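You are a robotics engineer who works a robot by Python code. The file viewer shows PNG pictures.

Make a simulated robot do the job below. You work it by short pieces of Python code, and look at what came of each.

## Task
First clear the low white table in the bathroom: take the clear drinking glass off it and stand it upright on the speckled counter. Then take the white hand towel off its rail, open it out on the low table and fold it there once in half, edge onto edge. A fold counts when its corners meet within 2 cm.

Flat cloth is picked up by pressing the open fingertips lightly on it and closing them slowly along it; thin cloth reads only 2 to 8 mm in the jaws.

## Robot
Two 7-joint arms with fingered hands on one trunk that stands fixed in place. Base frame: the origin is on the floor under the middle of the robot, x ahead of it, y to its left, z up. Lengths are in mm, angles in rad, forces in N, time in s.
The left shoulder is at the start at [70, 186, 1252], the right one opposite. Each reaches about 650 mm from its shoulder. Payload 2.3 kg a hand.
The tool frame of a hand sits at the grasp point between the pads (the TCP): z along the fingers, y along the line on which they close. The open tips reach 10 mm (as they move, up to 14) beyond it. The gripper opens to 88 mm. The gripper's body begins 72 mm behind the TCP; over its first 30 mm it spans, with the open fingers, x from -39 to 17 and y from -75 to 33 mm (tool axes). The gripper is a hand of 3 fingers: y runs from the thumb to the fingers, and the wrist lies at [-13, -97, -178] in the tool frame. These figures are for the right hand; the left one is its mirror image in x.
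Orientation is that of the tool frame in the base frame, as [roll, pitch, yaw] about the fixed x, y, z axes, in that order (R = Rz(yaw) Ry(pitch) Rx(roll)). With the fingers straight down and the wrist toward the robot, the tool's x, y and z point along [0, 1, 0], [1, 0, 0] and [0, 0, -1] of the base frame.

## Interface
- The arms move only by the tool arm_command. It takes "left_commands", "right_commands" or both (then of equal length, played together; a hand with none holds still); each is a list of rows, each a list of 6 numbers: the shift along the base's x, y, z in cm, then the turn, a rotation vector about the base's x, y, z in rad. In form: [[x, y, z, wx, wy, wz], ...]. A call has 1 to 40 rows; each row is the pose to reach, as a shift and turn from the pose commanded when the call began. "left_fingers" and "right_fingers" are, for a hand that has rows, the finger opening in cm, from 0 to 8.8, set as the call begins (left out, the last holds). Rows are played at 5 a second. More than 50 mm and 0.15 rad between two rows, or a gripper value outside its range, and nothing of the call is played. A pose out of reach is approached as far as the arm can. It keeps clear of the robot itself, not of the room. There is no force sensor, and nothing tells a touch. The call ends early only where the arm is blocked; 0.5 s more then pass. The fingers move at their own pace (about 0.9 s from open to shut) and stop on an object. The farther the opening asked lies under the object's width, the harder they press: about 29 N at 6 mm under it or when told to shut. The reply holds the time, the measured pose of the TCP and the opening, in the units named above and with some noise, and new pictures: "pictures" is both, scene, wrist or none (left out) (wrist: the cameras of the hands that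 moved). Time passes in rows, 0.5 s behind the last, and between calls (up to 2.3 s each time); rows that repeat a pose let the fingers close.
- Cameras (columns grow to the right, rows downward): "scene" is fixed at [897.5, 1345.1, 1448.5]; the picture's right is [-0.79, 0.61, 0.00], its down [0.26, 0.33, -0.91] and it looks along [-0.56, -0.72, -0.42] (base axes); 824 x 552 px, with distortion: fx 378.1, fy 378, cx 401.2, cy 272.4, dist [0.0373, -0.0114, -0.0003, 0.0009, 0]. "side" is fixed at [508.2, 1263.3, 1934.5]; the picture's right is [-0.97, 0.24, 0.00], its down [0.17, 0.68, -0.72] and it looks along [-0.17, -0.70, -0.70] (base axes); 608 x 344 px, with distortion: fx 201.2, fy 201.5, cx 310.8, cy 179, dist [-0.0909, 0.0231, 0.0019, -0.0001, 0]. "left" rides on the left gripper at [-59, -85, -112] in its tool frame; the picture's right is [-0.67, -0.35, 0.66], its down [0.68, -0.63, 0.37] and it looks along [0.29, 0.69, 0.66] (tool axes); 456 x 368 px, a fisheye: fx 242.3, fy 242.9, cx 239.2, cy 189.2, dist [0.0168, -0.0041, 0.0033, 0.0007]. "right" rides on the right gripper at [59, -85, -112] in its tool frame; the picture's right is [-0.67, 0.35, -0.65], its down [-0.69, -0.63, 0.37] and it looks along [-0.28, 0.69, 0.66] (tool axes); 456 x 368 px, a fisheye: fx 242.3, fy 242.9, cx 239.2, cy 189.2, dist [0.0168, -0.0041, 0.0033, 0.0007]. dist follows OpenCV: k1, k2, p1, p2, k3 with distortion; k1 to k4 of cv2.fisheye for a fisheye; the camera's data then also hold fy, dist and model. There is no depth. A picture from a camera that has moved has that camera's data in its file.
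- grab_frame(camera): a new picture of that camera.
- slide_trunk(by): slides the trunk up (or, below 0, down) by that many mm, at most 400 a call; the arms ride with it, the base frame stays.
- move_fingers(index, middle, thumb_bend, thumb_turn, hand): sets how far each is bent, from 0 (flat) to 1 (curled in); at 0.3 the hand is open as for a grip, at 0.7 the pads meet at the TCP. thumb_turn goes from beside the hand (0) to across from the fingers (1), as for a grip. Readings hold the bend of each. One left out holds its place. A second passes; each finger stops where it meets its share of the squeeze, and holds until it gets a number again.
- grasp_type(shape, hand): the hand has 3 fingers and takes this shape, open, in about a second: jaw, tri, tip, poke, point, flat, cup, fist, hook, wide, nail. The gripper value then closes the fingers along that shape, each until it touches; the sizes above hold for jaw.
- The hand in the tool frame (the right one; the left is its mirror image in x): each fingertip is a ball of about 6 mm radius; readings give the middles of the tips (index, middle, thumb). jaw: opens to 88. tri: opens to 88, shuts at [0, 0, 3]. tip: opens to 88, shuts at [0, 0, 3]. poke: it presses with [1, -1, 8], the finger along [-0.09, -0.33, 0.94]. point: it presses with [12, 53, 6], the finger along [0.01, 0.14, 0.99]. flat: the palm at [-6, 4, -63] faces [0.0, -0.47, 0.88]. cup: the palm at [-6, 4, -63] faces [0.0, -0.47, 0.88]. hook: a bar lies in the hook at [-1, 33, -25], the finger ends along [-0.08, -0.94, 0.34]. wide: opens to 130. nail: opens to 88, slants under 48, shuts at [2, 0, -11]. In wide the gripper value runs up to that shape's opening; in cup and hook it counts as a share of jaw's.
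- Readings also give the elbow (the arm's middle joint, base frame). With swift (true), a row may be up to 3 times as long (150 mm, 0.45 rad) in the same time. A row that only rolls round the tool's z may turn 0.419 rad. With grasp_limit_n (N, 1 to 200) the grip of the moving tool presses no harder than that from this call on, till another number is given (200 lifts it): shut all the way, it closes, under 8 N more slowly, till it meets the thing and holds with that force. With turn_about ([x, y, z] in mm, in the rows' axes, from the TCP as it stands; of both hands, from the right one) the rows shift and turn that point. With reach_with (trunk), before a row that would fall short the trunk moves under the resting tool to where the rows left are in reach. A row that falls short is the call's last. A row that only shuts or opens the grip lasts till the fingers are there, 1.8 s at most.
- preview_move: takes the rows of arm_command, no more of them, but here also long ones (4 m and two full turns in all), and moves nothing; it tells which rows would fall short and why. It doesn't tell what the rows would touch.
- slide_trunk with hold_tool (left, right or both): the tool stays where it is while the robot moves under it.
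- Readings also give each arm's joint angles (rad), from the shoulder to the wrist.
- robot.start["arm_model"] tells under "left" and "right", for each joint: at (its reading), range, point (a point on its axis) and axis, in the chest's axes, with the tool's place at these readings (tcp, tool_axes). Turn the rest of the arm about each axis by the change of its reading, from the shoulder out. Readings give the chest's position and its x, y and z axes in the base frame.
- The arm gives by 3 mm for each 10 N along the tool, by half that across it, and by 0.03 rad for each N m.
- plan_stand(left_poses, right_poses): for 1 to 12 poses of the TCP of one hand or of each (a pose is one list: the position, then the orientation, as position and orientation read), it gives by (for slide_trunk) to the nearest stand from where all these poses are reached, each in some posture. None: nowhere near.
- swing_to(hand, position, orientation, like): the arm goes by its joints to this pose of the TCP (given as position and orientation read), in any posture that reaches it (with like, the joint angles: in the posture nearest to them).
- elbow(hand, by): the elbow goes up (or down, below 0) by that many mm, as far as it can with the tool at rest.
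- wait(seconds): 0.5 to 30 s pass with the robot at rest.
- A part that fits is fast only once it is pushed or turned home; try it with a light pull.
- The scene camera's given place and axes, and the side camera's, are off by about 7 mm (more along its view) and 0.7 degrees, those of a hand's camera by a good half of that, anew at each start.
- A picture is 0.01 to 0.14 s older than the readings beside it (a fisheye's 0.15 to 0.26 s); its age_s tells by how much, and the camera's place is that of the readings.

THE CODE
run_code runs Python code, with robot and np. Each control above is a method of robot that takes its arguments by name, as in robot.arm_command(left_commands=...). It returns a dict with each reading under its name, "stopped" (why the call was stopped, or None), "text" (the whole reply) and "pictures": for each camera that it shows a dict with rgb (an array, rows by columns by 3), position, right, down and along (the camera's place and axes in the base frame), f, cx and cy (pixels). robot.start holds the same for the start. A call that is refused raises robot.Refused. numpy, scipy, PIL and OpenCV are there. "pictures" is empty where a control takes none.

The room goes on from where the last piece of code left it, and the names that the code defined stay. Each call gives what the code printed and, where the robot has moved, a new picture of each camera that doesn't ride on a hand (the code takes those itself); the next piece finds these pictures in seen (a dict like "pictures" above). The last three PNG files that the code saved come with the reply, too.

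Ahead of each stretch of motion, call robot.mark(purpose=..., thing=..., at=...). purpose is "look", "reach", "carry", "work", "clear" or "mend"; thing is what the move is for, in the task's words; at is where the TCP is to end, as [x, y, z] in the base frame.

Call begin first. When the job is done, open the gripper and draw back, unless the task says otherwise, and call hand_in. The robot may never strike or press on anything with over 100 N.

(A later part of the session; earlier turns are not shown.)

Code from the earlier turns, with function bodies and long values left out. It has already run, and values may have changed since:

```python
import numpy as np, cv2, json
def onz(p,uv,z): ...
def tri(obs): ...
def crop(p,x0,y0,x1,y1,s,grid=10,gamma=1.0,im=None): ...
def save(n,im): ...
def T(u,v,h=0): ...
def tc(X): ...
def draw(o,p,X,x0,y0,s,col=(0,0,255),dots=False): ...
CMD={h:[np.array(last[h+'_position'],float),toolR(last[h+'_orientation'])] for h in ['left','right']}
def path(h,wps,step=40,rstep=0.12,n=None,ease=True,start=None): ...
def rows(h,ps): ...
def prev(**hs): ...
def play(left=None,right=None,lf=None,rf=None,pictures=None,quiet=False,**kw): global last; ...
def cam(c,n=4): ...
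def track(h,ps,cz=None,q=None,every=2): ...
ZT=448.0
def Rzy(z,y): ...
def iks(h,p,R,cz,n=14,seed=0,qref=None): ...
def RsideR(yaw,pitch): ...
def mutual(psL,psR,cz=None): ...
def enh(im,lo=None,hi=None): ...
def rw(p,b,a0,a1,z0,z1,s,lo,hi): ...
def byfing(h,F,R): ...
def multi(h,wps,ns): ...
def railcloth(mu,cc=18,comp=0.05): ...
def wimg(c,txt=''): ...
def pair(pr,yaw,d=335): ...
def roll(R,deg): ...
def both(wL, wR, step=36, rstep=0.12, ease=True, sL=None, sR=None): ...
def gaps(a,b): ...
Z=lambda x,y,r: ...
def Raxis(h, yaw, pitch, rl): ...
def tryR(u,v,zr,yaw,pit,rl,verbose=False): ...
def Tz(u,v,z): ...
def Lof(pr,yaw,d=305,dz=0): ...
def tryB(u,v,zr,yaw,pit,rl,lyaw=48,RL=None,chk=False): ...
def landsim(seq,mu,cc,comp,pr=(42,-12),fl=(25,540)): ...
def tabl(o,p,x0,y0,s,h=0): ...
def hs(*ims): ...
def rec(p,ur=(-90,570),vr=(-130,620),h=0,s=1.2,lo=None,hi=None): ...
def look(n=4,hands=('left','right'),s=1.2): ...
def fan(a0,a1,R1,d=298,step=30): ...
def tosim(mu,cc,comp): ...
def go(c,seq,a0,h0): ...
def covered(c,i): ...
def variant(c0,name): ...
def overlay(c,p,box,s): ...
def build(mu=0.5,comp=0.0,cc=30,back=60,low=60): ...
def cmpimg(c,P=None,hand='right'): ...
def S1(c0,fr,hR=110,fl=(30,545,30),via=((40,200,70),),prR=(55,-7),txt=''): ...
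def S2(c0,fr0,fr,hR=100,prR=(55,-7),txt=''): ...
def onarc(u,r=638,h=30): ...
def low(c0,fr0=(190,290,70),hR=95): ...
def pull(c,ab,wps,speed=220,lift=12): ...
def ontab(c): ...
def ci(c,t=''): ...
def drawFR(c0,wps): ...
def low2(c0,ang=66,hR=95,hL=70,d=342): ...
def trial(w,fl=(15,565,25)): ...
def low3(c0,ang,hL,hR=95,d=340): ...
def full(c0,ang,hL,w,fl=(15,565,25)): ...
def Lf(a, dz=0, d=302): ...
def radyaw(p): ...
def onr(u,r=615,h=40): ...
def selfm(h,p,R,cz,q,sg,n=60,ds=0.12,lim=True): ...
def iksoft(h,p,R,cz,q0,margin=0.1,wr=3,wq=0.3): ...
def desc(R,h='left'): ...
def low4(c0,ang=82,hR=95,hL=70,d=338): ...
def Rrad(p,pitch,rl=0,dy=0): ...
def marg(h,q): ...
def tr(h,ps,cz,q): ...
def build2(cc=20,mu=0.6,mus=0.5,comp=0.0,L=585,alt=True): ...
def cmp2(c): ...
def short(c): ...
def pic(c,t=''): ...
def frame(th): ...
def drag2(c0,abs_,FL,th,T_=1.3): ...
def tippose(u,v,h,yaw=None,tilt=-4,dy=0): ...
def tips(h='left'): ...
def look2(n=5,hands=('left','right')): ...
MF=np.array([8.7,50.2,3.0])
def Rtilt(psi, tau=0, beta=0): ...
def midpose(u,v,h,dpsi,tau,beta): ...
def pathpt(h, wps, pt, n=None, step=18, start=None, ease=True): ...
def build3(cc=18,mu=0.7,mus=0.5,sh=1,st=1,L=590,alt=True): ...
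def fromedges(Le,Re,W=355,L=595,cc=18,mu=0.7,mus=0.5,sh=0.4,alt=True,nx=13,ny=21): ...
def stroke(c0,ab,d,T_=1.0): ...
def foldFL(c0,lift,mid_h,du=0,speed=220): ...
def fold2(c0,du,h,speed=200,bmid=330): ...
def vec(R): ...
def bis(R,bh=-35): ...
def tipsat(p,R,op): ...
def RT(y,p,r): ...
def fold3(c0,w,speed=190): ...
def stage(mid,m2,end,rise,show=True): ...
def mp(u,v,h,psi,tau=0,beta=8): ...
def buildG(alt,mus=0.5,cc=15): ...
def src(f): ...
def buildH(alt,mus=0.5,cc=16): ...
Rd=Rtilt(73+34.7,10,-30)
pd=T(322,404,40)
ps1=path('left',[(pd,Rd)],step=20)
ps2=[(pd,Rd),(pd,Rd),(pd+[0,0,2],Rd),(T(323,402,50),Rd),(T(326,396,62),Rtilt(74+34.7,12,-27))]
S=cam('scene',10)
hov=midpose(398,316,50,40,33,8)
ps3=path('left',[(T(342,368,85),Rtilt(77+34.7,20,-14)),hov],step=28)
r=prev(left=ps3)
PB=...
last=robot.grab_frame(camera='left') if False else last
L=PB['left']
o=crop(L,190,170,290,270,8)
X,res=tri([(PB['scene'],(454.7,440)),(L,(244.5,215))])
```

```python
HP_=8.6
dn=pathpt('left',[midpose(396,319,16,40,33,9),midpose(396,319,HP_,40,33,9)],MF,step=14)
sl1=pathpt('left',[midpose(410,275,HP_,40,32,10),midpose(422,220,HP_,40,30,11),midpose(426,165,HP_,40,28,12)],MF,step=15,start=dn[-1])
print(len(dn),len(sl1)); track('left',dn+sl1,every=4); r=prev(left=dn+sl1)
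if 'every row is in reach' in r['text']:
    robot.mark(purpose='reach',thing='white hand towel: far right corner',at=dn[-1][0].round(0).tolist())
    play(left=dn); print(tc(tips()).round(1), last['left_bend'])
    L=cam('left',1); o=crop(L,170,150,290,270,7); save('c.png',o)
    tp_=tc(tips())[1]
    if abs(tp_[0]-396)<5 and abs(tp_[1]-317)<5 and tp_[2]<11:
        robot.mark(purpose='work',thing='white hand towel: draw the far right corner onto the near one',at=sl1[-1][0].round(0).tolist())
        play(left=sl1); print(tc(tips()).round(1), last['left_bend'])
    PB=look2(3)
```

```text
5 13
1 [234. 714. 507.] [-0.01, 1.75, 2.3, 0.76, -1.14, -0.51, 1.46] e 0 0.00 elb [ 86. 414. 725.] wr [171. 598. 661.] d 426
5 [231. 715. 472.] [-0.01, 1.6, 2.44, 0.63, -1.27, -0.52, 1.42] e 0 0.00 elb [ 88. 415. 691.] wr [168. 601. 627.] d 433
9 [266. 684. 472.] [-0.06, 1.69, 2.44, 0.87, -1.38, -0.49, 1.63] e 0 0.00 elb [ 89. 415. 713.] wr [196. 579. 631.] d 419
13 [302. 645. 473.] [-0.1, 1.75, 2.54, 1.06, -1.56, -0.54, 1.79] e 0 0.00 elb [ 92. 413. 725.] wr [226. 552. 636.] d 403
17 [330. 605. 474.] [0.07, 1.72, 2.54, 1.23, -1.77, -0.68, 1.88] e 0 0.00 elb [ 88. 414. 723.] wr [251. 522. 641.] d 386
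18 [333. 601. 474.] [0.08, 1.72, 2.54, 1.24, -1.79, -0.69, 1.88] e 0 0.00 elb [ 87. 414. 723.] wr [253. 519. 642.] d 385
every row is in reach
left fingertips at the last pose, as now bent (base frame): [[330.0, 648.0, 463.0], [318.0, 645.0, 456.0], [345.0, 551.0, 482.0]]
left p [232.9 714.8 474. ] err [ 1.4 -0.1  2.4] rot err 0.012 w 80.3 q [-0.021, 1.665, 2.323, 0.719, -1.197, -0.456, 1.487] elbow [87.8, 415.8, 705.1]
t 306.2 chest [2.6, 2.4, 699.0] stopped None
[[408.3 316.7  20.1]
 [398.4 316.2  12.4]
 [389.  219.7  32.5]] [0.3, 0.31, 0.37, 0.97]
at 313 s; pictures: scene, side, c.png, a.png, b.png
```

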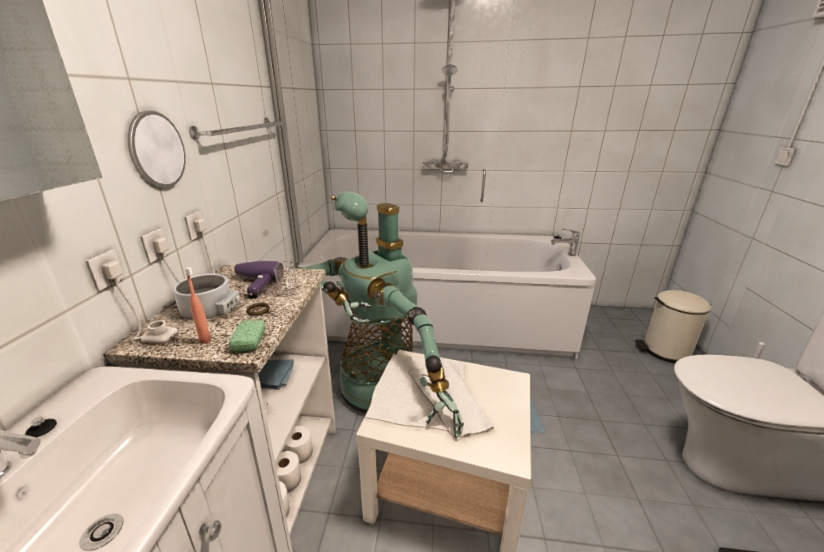

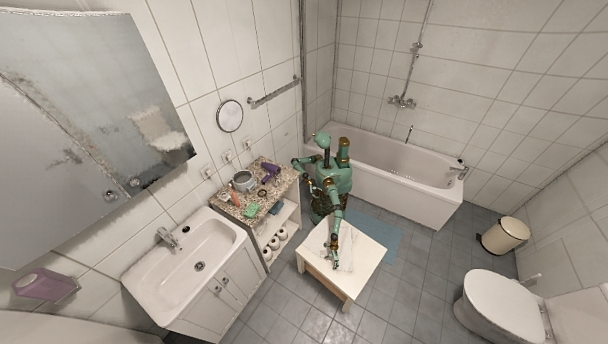

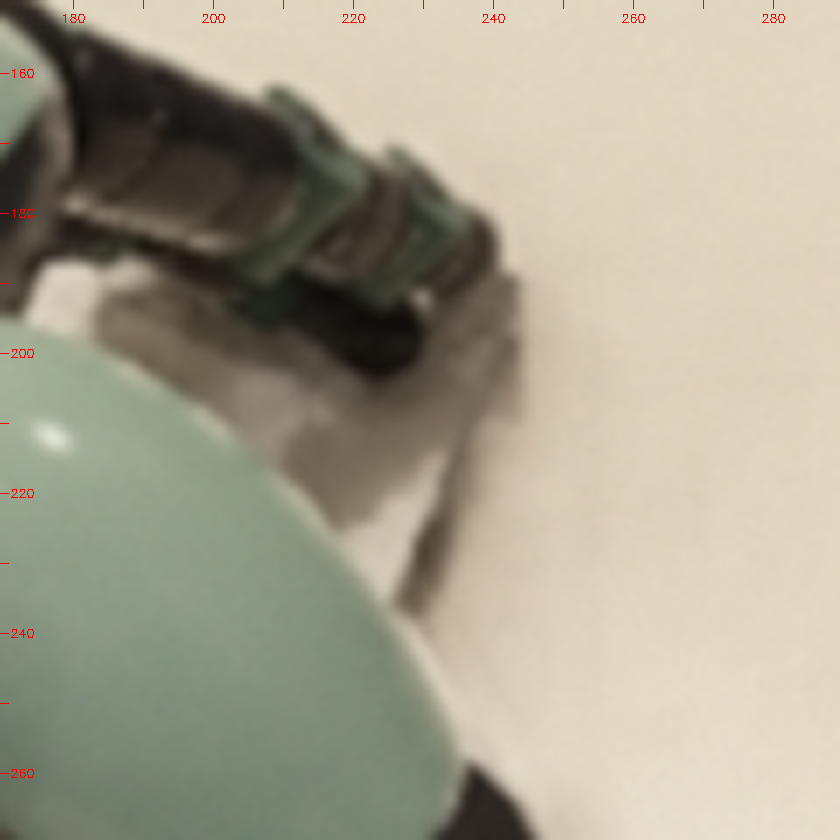

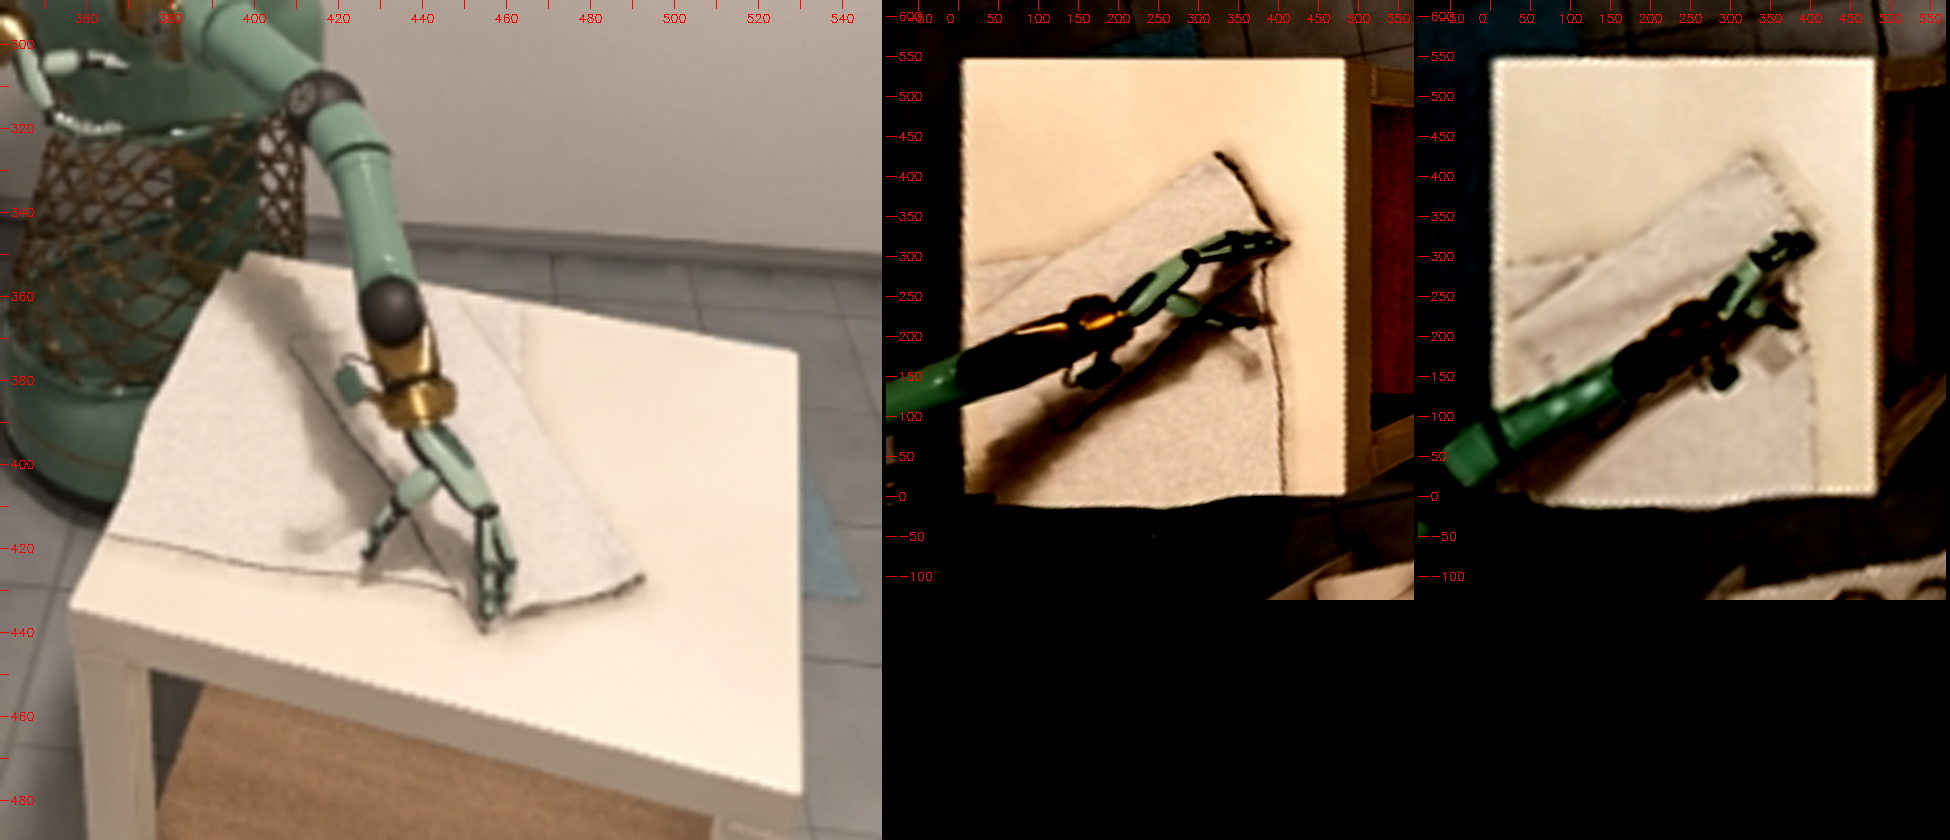

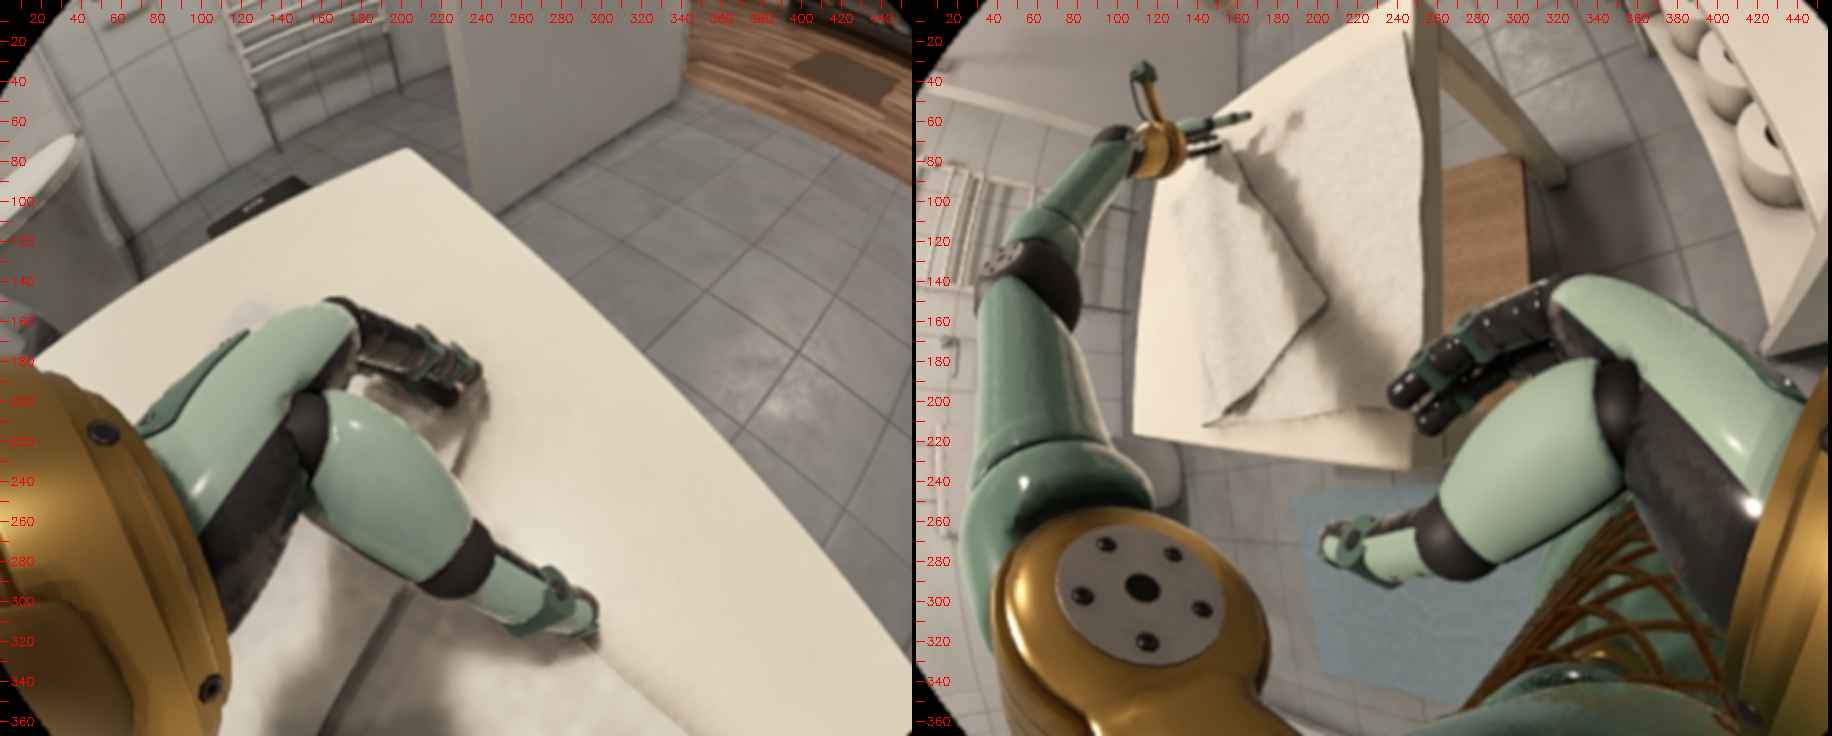

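```python
robot.mark(purpose='work',thing='white hand towel: draw the far right corner onto the near one',at=sl1[-1][0].round(0).tolist())
play(left=sl1); print(tc(tips()).round(1), last['left_bend'])
PB=look2(3)
```

```text
left p [333.1 599.2 475.2] err [ 0.2 -1.5  1.6] rot err 0.012 w 80.2 q [0.532, 1.695, 2.199, 1.292, -1.901, -0.775, 1.897] elbow [81.1, 415.6, 712.5]
t 316.8 chest [1.7, 1.8, 697.7] stopped None
[[436.4 159.5  18.4]
 [425.2 163.   10.6]
 [393.3  71.4  36.2]] [0.3, 0.3, 0.38, 0.97]
at 324 s; pictures: scene, side, a.png, b.png
```

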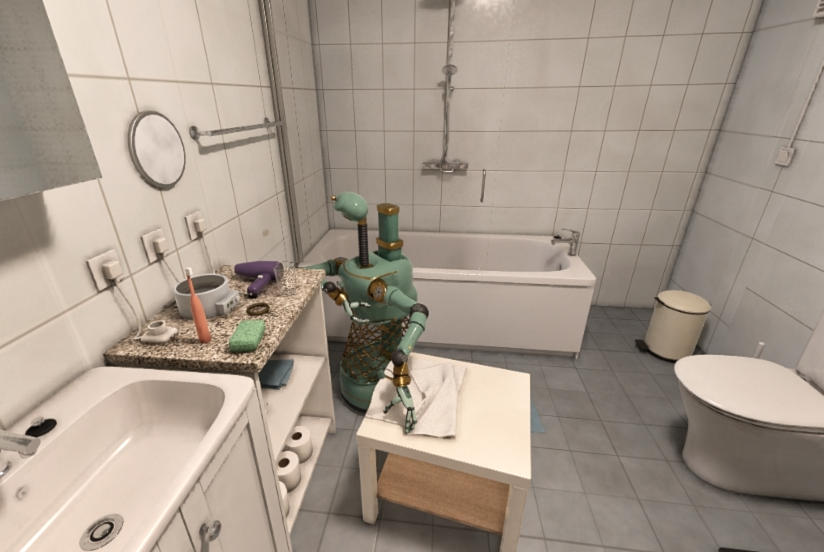

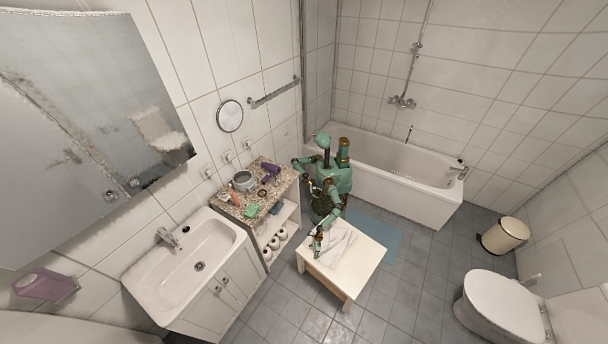

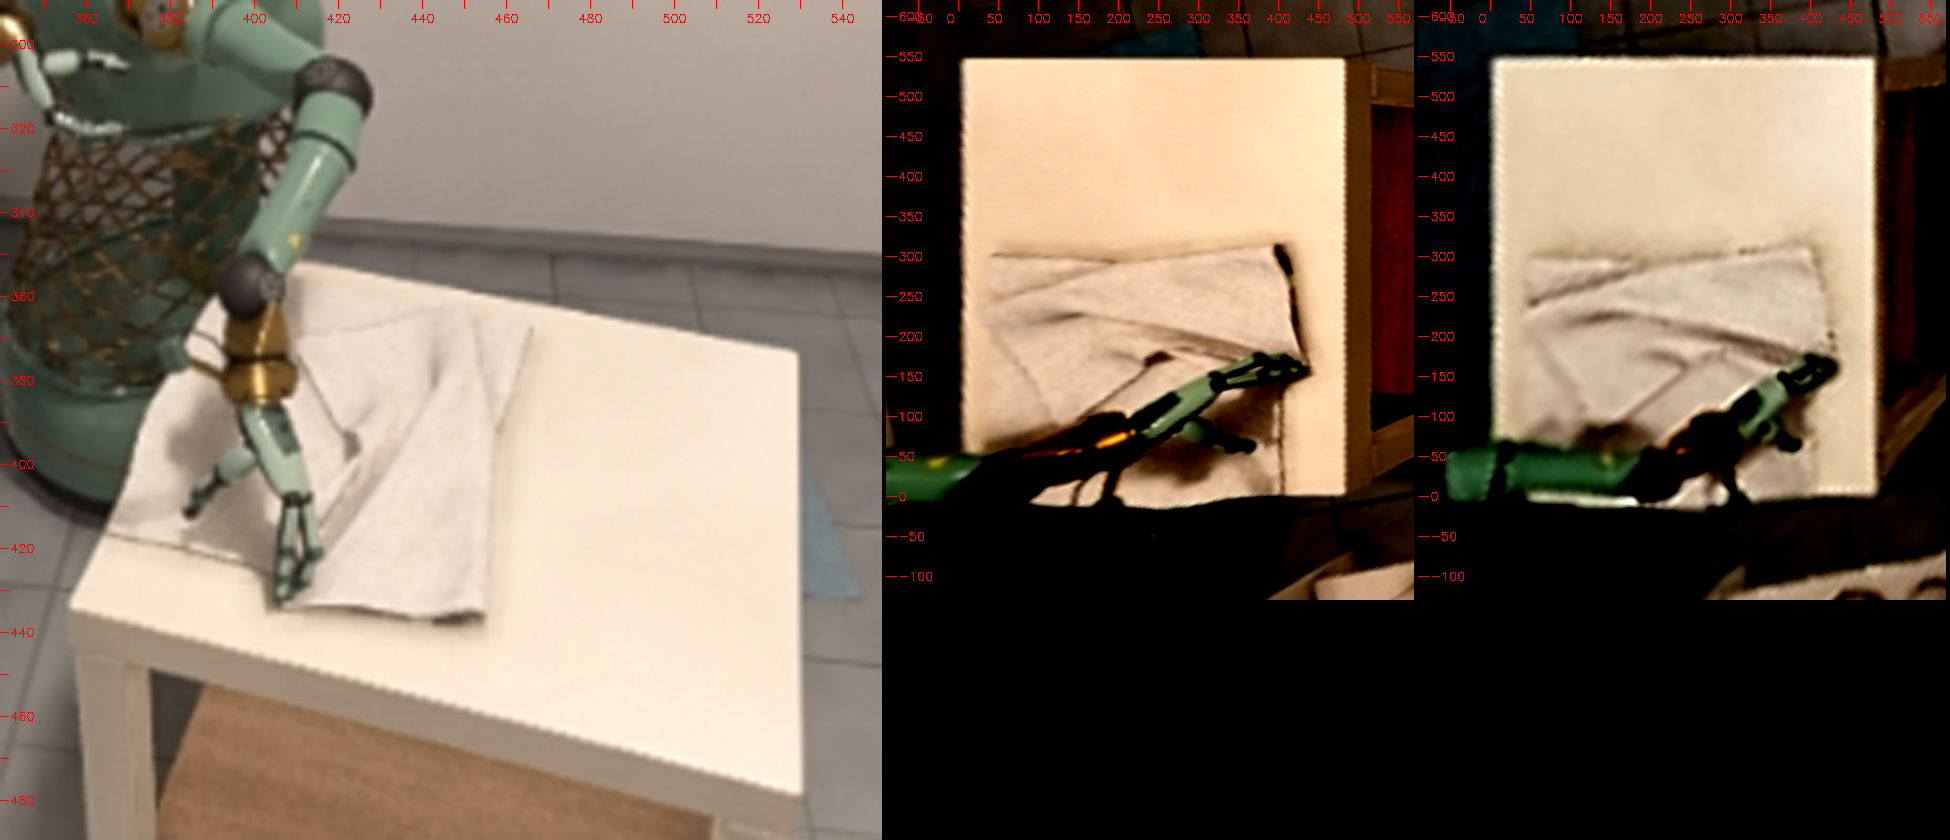

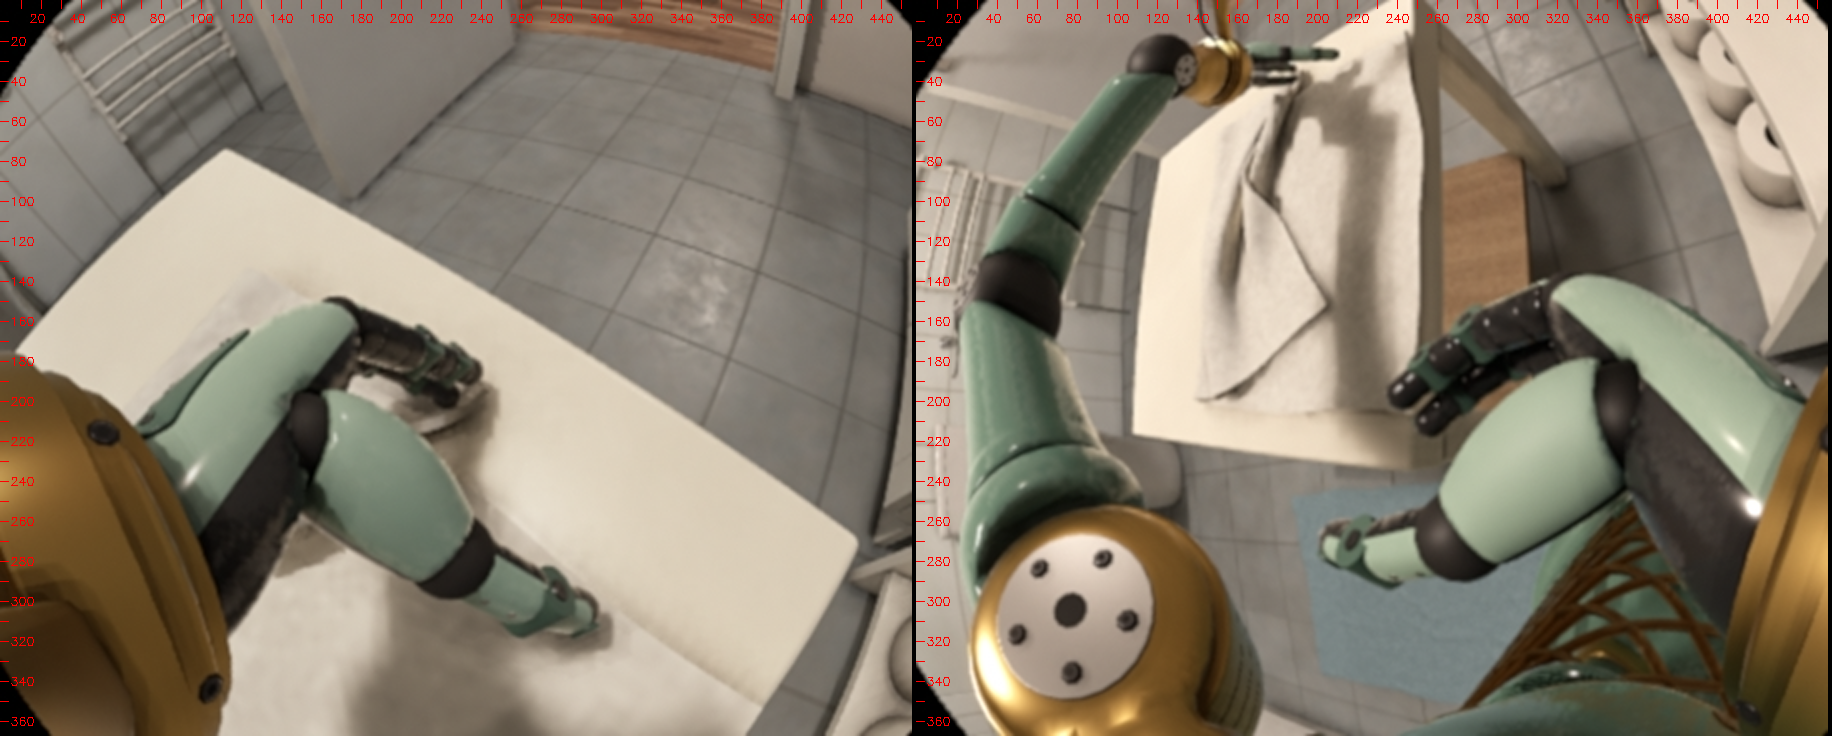

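```python
PB={c:cam(c,8) for c in ('scene','side','left','right')}
def en(o,lo=110,hi=245): return enh(o,lo,hi)
save('a.png',hs(en(crop(PB['scene'],385,350,475,445,10)),en(crop(PB['side'],300,215,360,270,16))))
save('b.png',hs(en(crop(PB['right'],125,10,265,220,4.5),90,235),en(crop(PB['left'],40,120,330,368,3.8),90,235)))
```

```text
at 342 s; pictures: a.png, b.png
```

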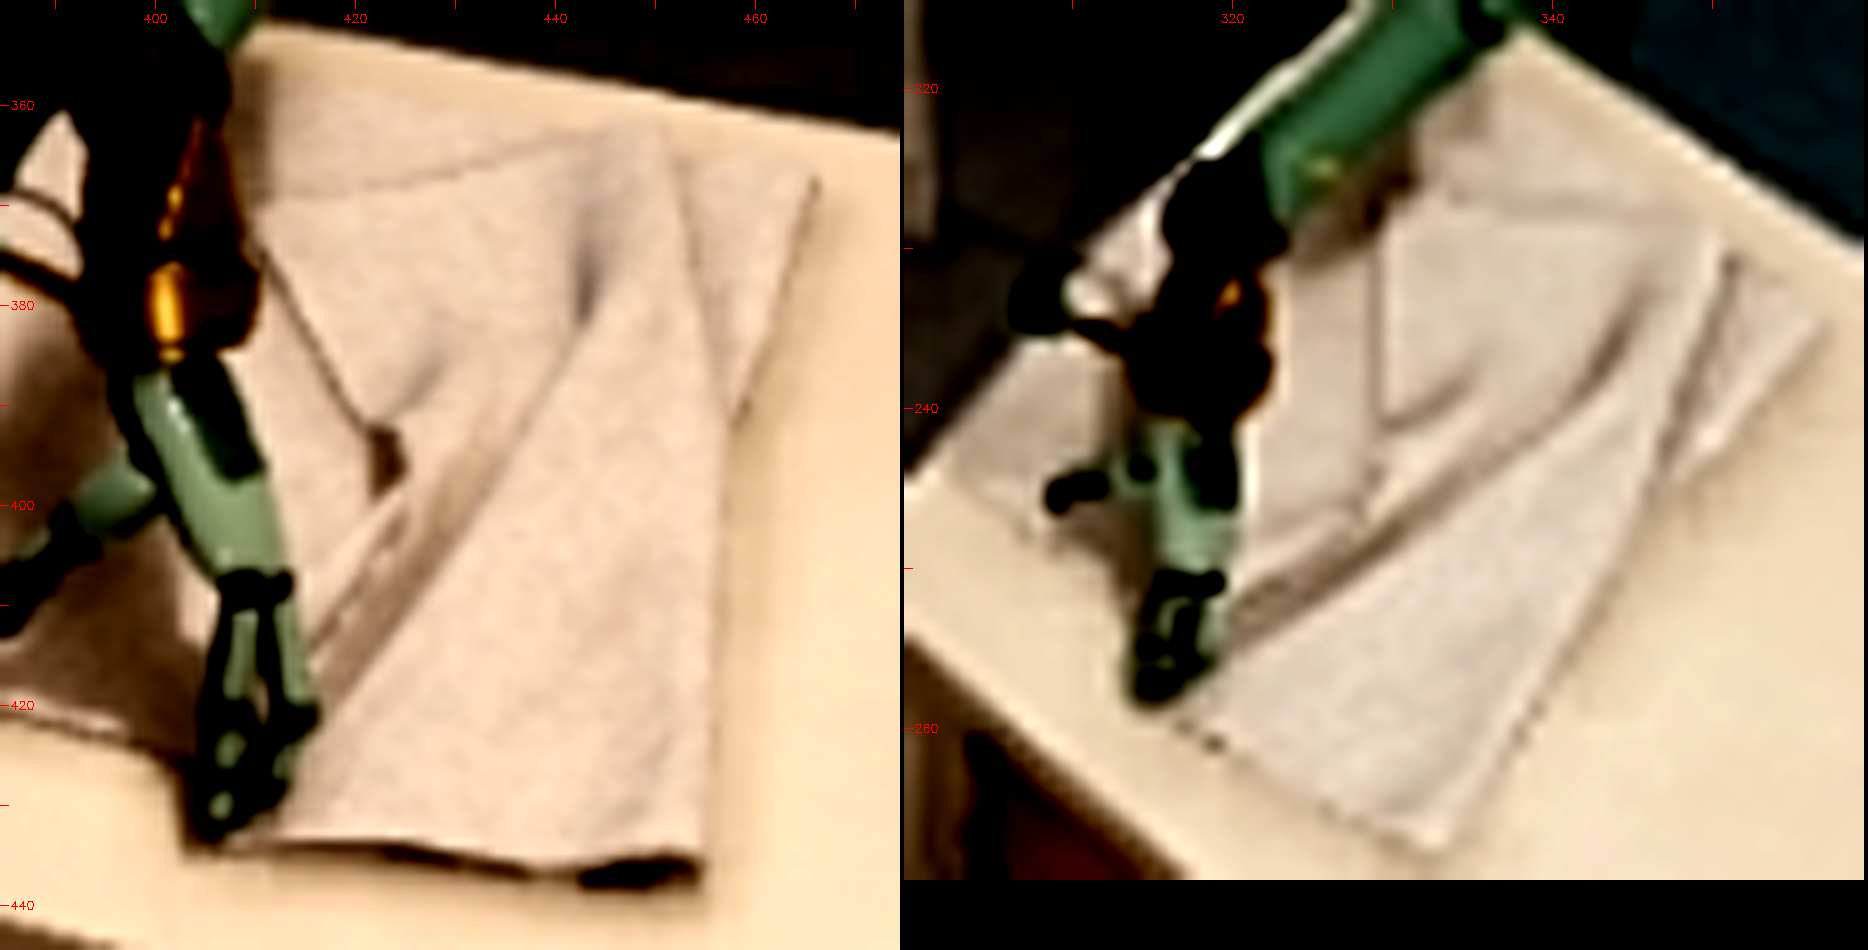

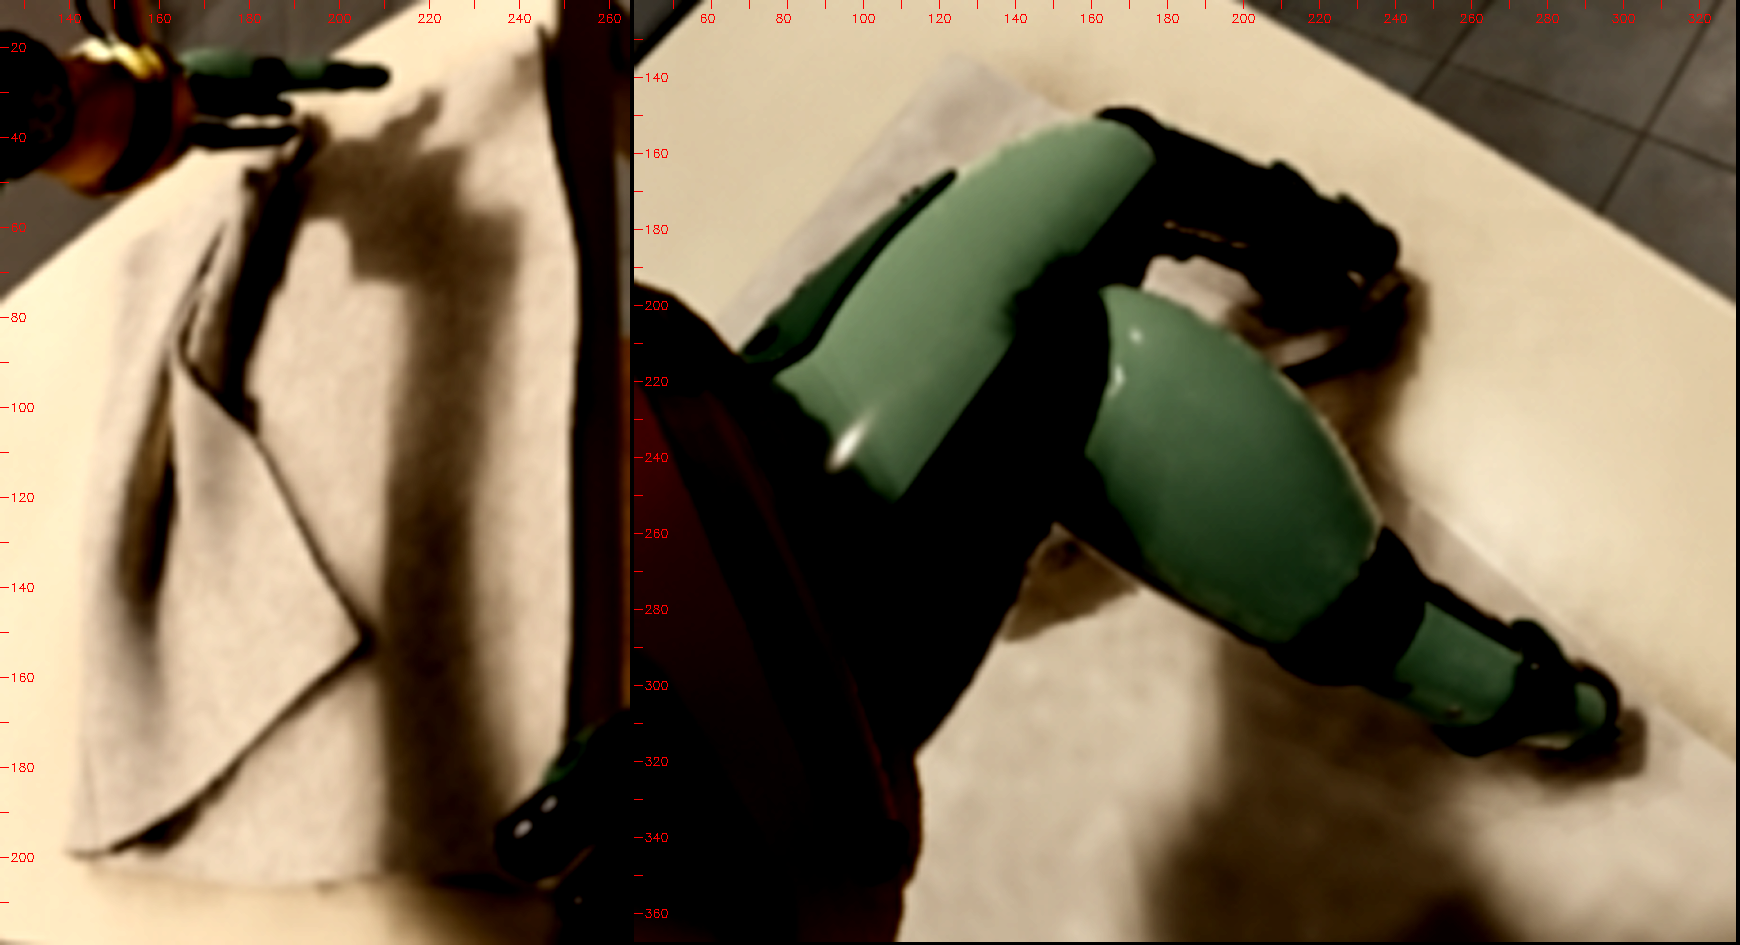

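```python
cz=last['chest position'][2]; q0=np.array(last['left_joint angles'])
L=PB['left']; S=PB['scene']
print('FR',tc(onz(L,(243,190),ZT+4)).round(0),tc(onz(S,(403,434.5),ZT+4)).round(0),'far edge',tc(onz(L,(225,211),ZT+5)).round(0),tc(onz(L,(210,215),ZT+5)).round(0))
for uv in [(415,433),(425,433.5),(438,435.5),(454.5,436)]: print('right edge',tc(onz(S,uv,ZT+7)).round(0))
print('NR',tc(onz(S,(365.5,416.5),ZT+3)).round(0))
def tipsat2(p,R,op):
    y=op/2+6.5; return tc(p+np.array([[-5,y,3.5],[9,y,3.5],[0,-y-1,3.5]])@R.T).round(1).tolist()
for psi,tau,beta in [(5,-22,3),(10,-20,2),(0,-25,4),(15,-15,0)]:
    R=Rtilt(psi+34.7,tau,beta)
    ps=path('left',[(CMD['left'][0]+[0,0,22],None),(T(436,174,50),R),(T(436,174,12),R)],step=25)
    print((psi,tau,beta),len(ps),tipsat2(*ps[-1],42)); track('left',ps,every=5)
    r=robot.preview_move(left_commands=rows('left',ps)); print(' ',r['text'][:200])
```

```text
FR [441. 159.   4.] [441. 152.   4.] far edge [418. 157.   5.] [408. 164.   5.]
right edge [426. 188.   7.]
right edge [419. 220.   7.]
right edge [414. 262.   7.]
right edge [401. 314.   7.]
NR [404.   5.   3.]
(5, -22, 3) 17 [[463.4, 173.1, 5.4], [462.5, 186.0, 10.7], [407.4, 172.8, 10.3]]
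1 [333. 601. 485.] [0.55, 1.69, 2.23, 1.26, -1.86, -0.81, 1.83] e 0 0.00 elb [ 78. 415. 713.] wr [253. 519. 653.] d 383
6 [329. 617. 497.] [0.62, 1.56, 2.4, 1.06, -1.95, -0.98, 1.14] e 0 0.00 elb [ 94. 415. 694.] wr [267. 537. 673.] d 403
11 [322. 649. 498.] [0.91, 1.34, 2.48, 0.69, -2.18, -1.04, 0.3] e 0 0.00 elb [134. 405. 671.] wr [279. 561. 675.] d 430
16 [320. 659. 468.] [0.94, 1.23, 2.43, 0.53, -2.21, -0.9, -0.11] e 0 0.00 elb [153. 397. 659.] wr [287. 561. 643.] d 437
17 [320. 659. 460.] [0.93, 1.21, 2.43, 0.5, -2.21, -0.88, -0.12] e 0 0.00 elb [156. 395. 656.] wr [287. 561. 634.] d 438
  every row is in reach
left fingertips at the last pose, as now bent (base frame): [[362.0, 686.0, 453.0], [354.0, 697.0, 457.0], [283.0, 626.0, 460.0]]
(10, -20, 2) 16 [[463.5, 175.3, 6.0], [461.4, 188.3, 10.8], [407.6, 170.2, 9.7]]
1 [333. 601. 485.] [0.55, 1.69, 2.23, 1.26, -1.86, -0.81, 1.83] e 0 0.00 elb [ 78. 415. 713.] wr [253. 519. 653.] d 383
6 [329. 620. 497.] [0.64, 1.54, 2.42, 1.03, -1.97, -1.0, 1.11] e 0 0.00 elb [ 97. 414. 691.] wr [269. 538. 673.] d 405
11 [321. 653. 498.] [0.97, 1.3, 2.47, 0.63, -2.24, -1.04, 0.27] e 0 0.00 elb [142. 403. 670.] wr [283. 562. 675.] d 433
16 [320. 659. 460.] [0.96, 1.2, 2.43, 0.47, -2.25, -0.89, -0.02] e 0 0.00 elb [161. 393. 656.] wr [290. 561. 635.] d 439
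  every row is in reach
left fingertips at the last pose, as now bent (base frame): [[359.0, 689.0, 454.0], [351.0, 700.0, 458.0], [286.0, 623.0, 459.0]]
(0, -25, 4) 17 [[463.1, 170.9, 4.8], [463.5, 183.6, 10.7], [407.3, 175.5, 10.8]]
1 [333. 601. 486.] [0.55, 1.69, 2.23, 1.26, -1.86, -0.81, 1.83] e 0 0.00 elb [ 78. 415. 713.] wr [253. 519. 654.] d 383
6 [329. 617. 497.] [0.62, 1.56, 2.4, 1.06, -1.95, -0.97, 1.1] e 0 0.00 elb [ 94. 415. 694.] wr [267. 536. 673.] d 403
11 [322. 649. 498.] [0.88, 1.35, 2.47, 0.72, -2.17, -1.02, 0.26] e 0 0.00 elb [131. 406. 671.] wr [279. 559. 675.] d 428
16 [320. 659. 469.] [0.89, 1.26, 2.43, 0.59, -2.18, -0.89, -0.17] e 0 0.00 elb [147. 399. 658.] wr [286. 559. 641.] d 434
17 [320. 659. 460.] [0.88, 1.24, 2.43, 0.56, -2.17, -0.86, -0.18] e 0 0.00 elb [149. 398. 655.] wr [286. 559. 633.] d 436
  every row is in reach
left fingertips at the last pose, as now bent (base frame): [[364.0, 682.0, 452.0], [357.0, 694.0, 457.0], [280.0, 630.0, 461.0]]
(15, -15, 0) 15 [[463.6, 177.3, 7.3], [460.1, 190.4, 10.9], [408.2, 167.5, 8.6]]
1 [333. 601. 485.] [0.55, 1.69, 2.23, 1.26, -1.86, -0.81, 1.83] e 0 0.00 elb [ 78. 415. 713.] wr [253. 519. 653.] d 383
6 [328. 622. 497.] [0.64, 1.54, 2.41, 1.02, -1.97, -0.98, 1.11] e 0 0.00 elb [ 97. 414. 691.] wr [267. 541. 673.] d 406
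11 [321. 656. 498.] [0.96, 1.3, 2.47, 0.62, -2.22, -1.02, 0.26] e 0 0.00 elb [142. 403. 671.] wr [279. 565. 674.] d 433
15 [320. 659. 460.] [0.92, 1.22, 2.45, 0.5, -2.21, -0.88, 0.09] e 0 0.00 elb [154. 396. 656.] wr [283. 564. 635.] d 438
  every row is in reach
left fingertips at the last pose, as now bent (base frame): [[357.0, 692.0, 456.0], [347.0, 702.0, 458.0], [289.0, 620.0, 458.0]]
at 345 s; pictures: scene, side
```

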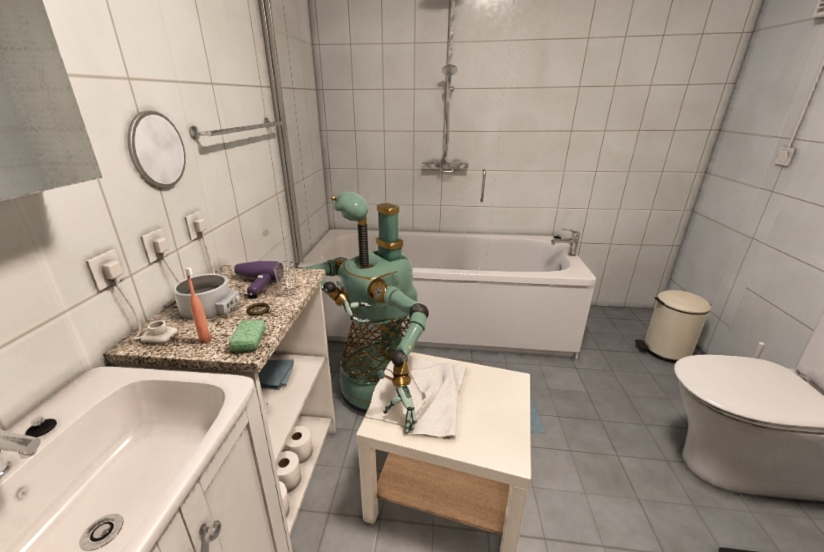

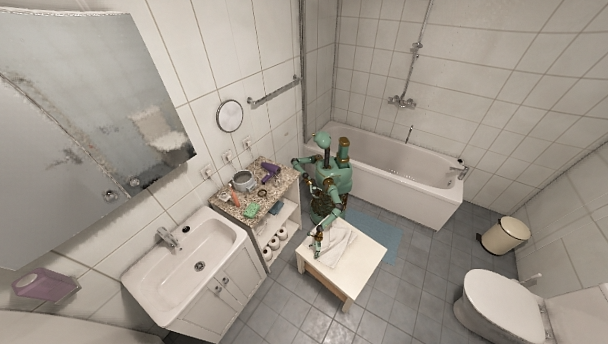

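```python
RP=Rtilt(10+34.7,-17,1)
ps=path('left',[(CMD['left'][0]+[0,0,20],Rtilt(62+34.7,24,11)),(T(428,165,58),Rtilt(32+34.7,0,5)),(T(431,176,48),RP)],step=30,rstep=0.125)
print(len(ps)); r=prev(left=ps)
if 'every row is in reach' in r['text']:
    robot.mark(purpose='reach',thing='white hand towel: far right corner, to pinch it',at=T(431,176,13).round(0).tolist())
    play(left=ps[:2],quiet=True) if False else None
    play(left=ps,lf=34); print(tc(tips()).round(1), last['left_bend'])
    PB=look2(4)
```

```text
13
every row is in reach
left fingertips at the last pose, as now bent (base frame): [[354.0, 688.0, 491.0], [345.0, 699.0, 494.0], [281.0, 622.0, 495.0]]
left p [316.8 656.3 493.6] err [ 2.  -1.7 -2.4] rot err 0.006 w 33.1 q [1.025, 1.405, 2.155, 0.744, -2.023, -0.932, 0.115] elbow [124.7, 408.3, 683.2]
t 350.4 chest [3.2, 3.9, 700.2] stopped None
[[455.  173.7  41.3]
 [452.6 186.7  45.4]
 [407.8 170.1  43.3]] [0.55, 0.54, 0.55, 1.0]
at 350 s; pictures: scene, side, a.png, b.png
```

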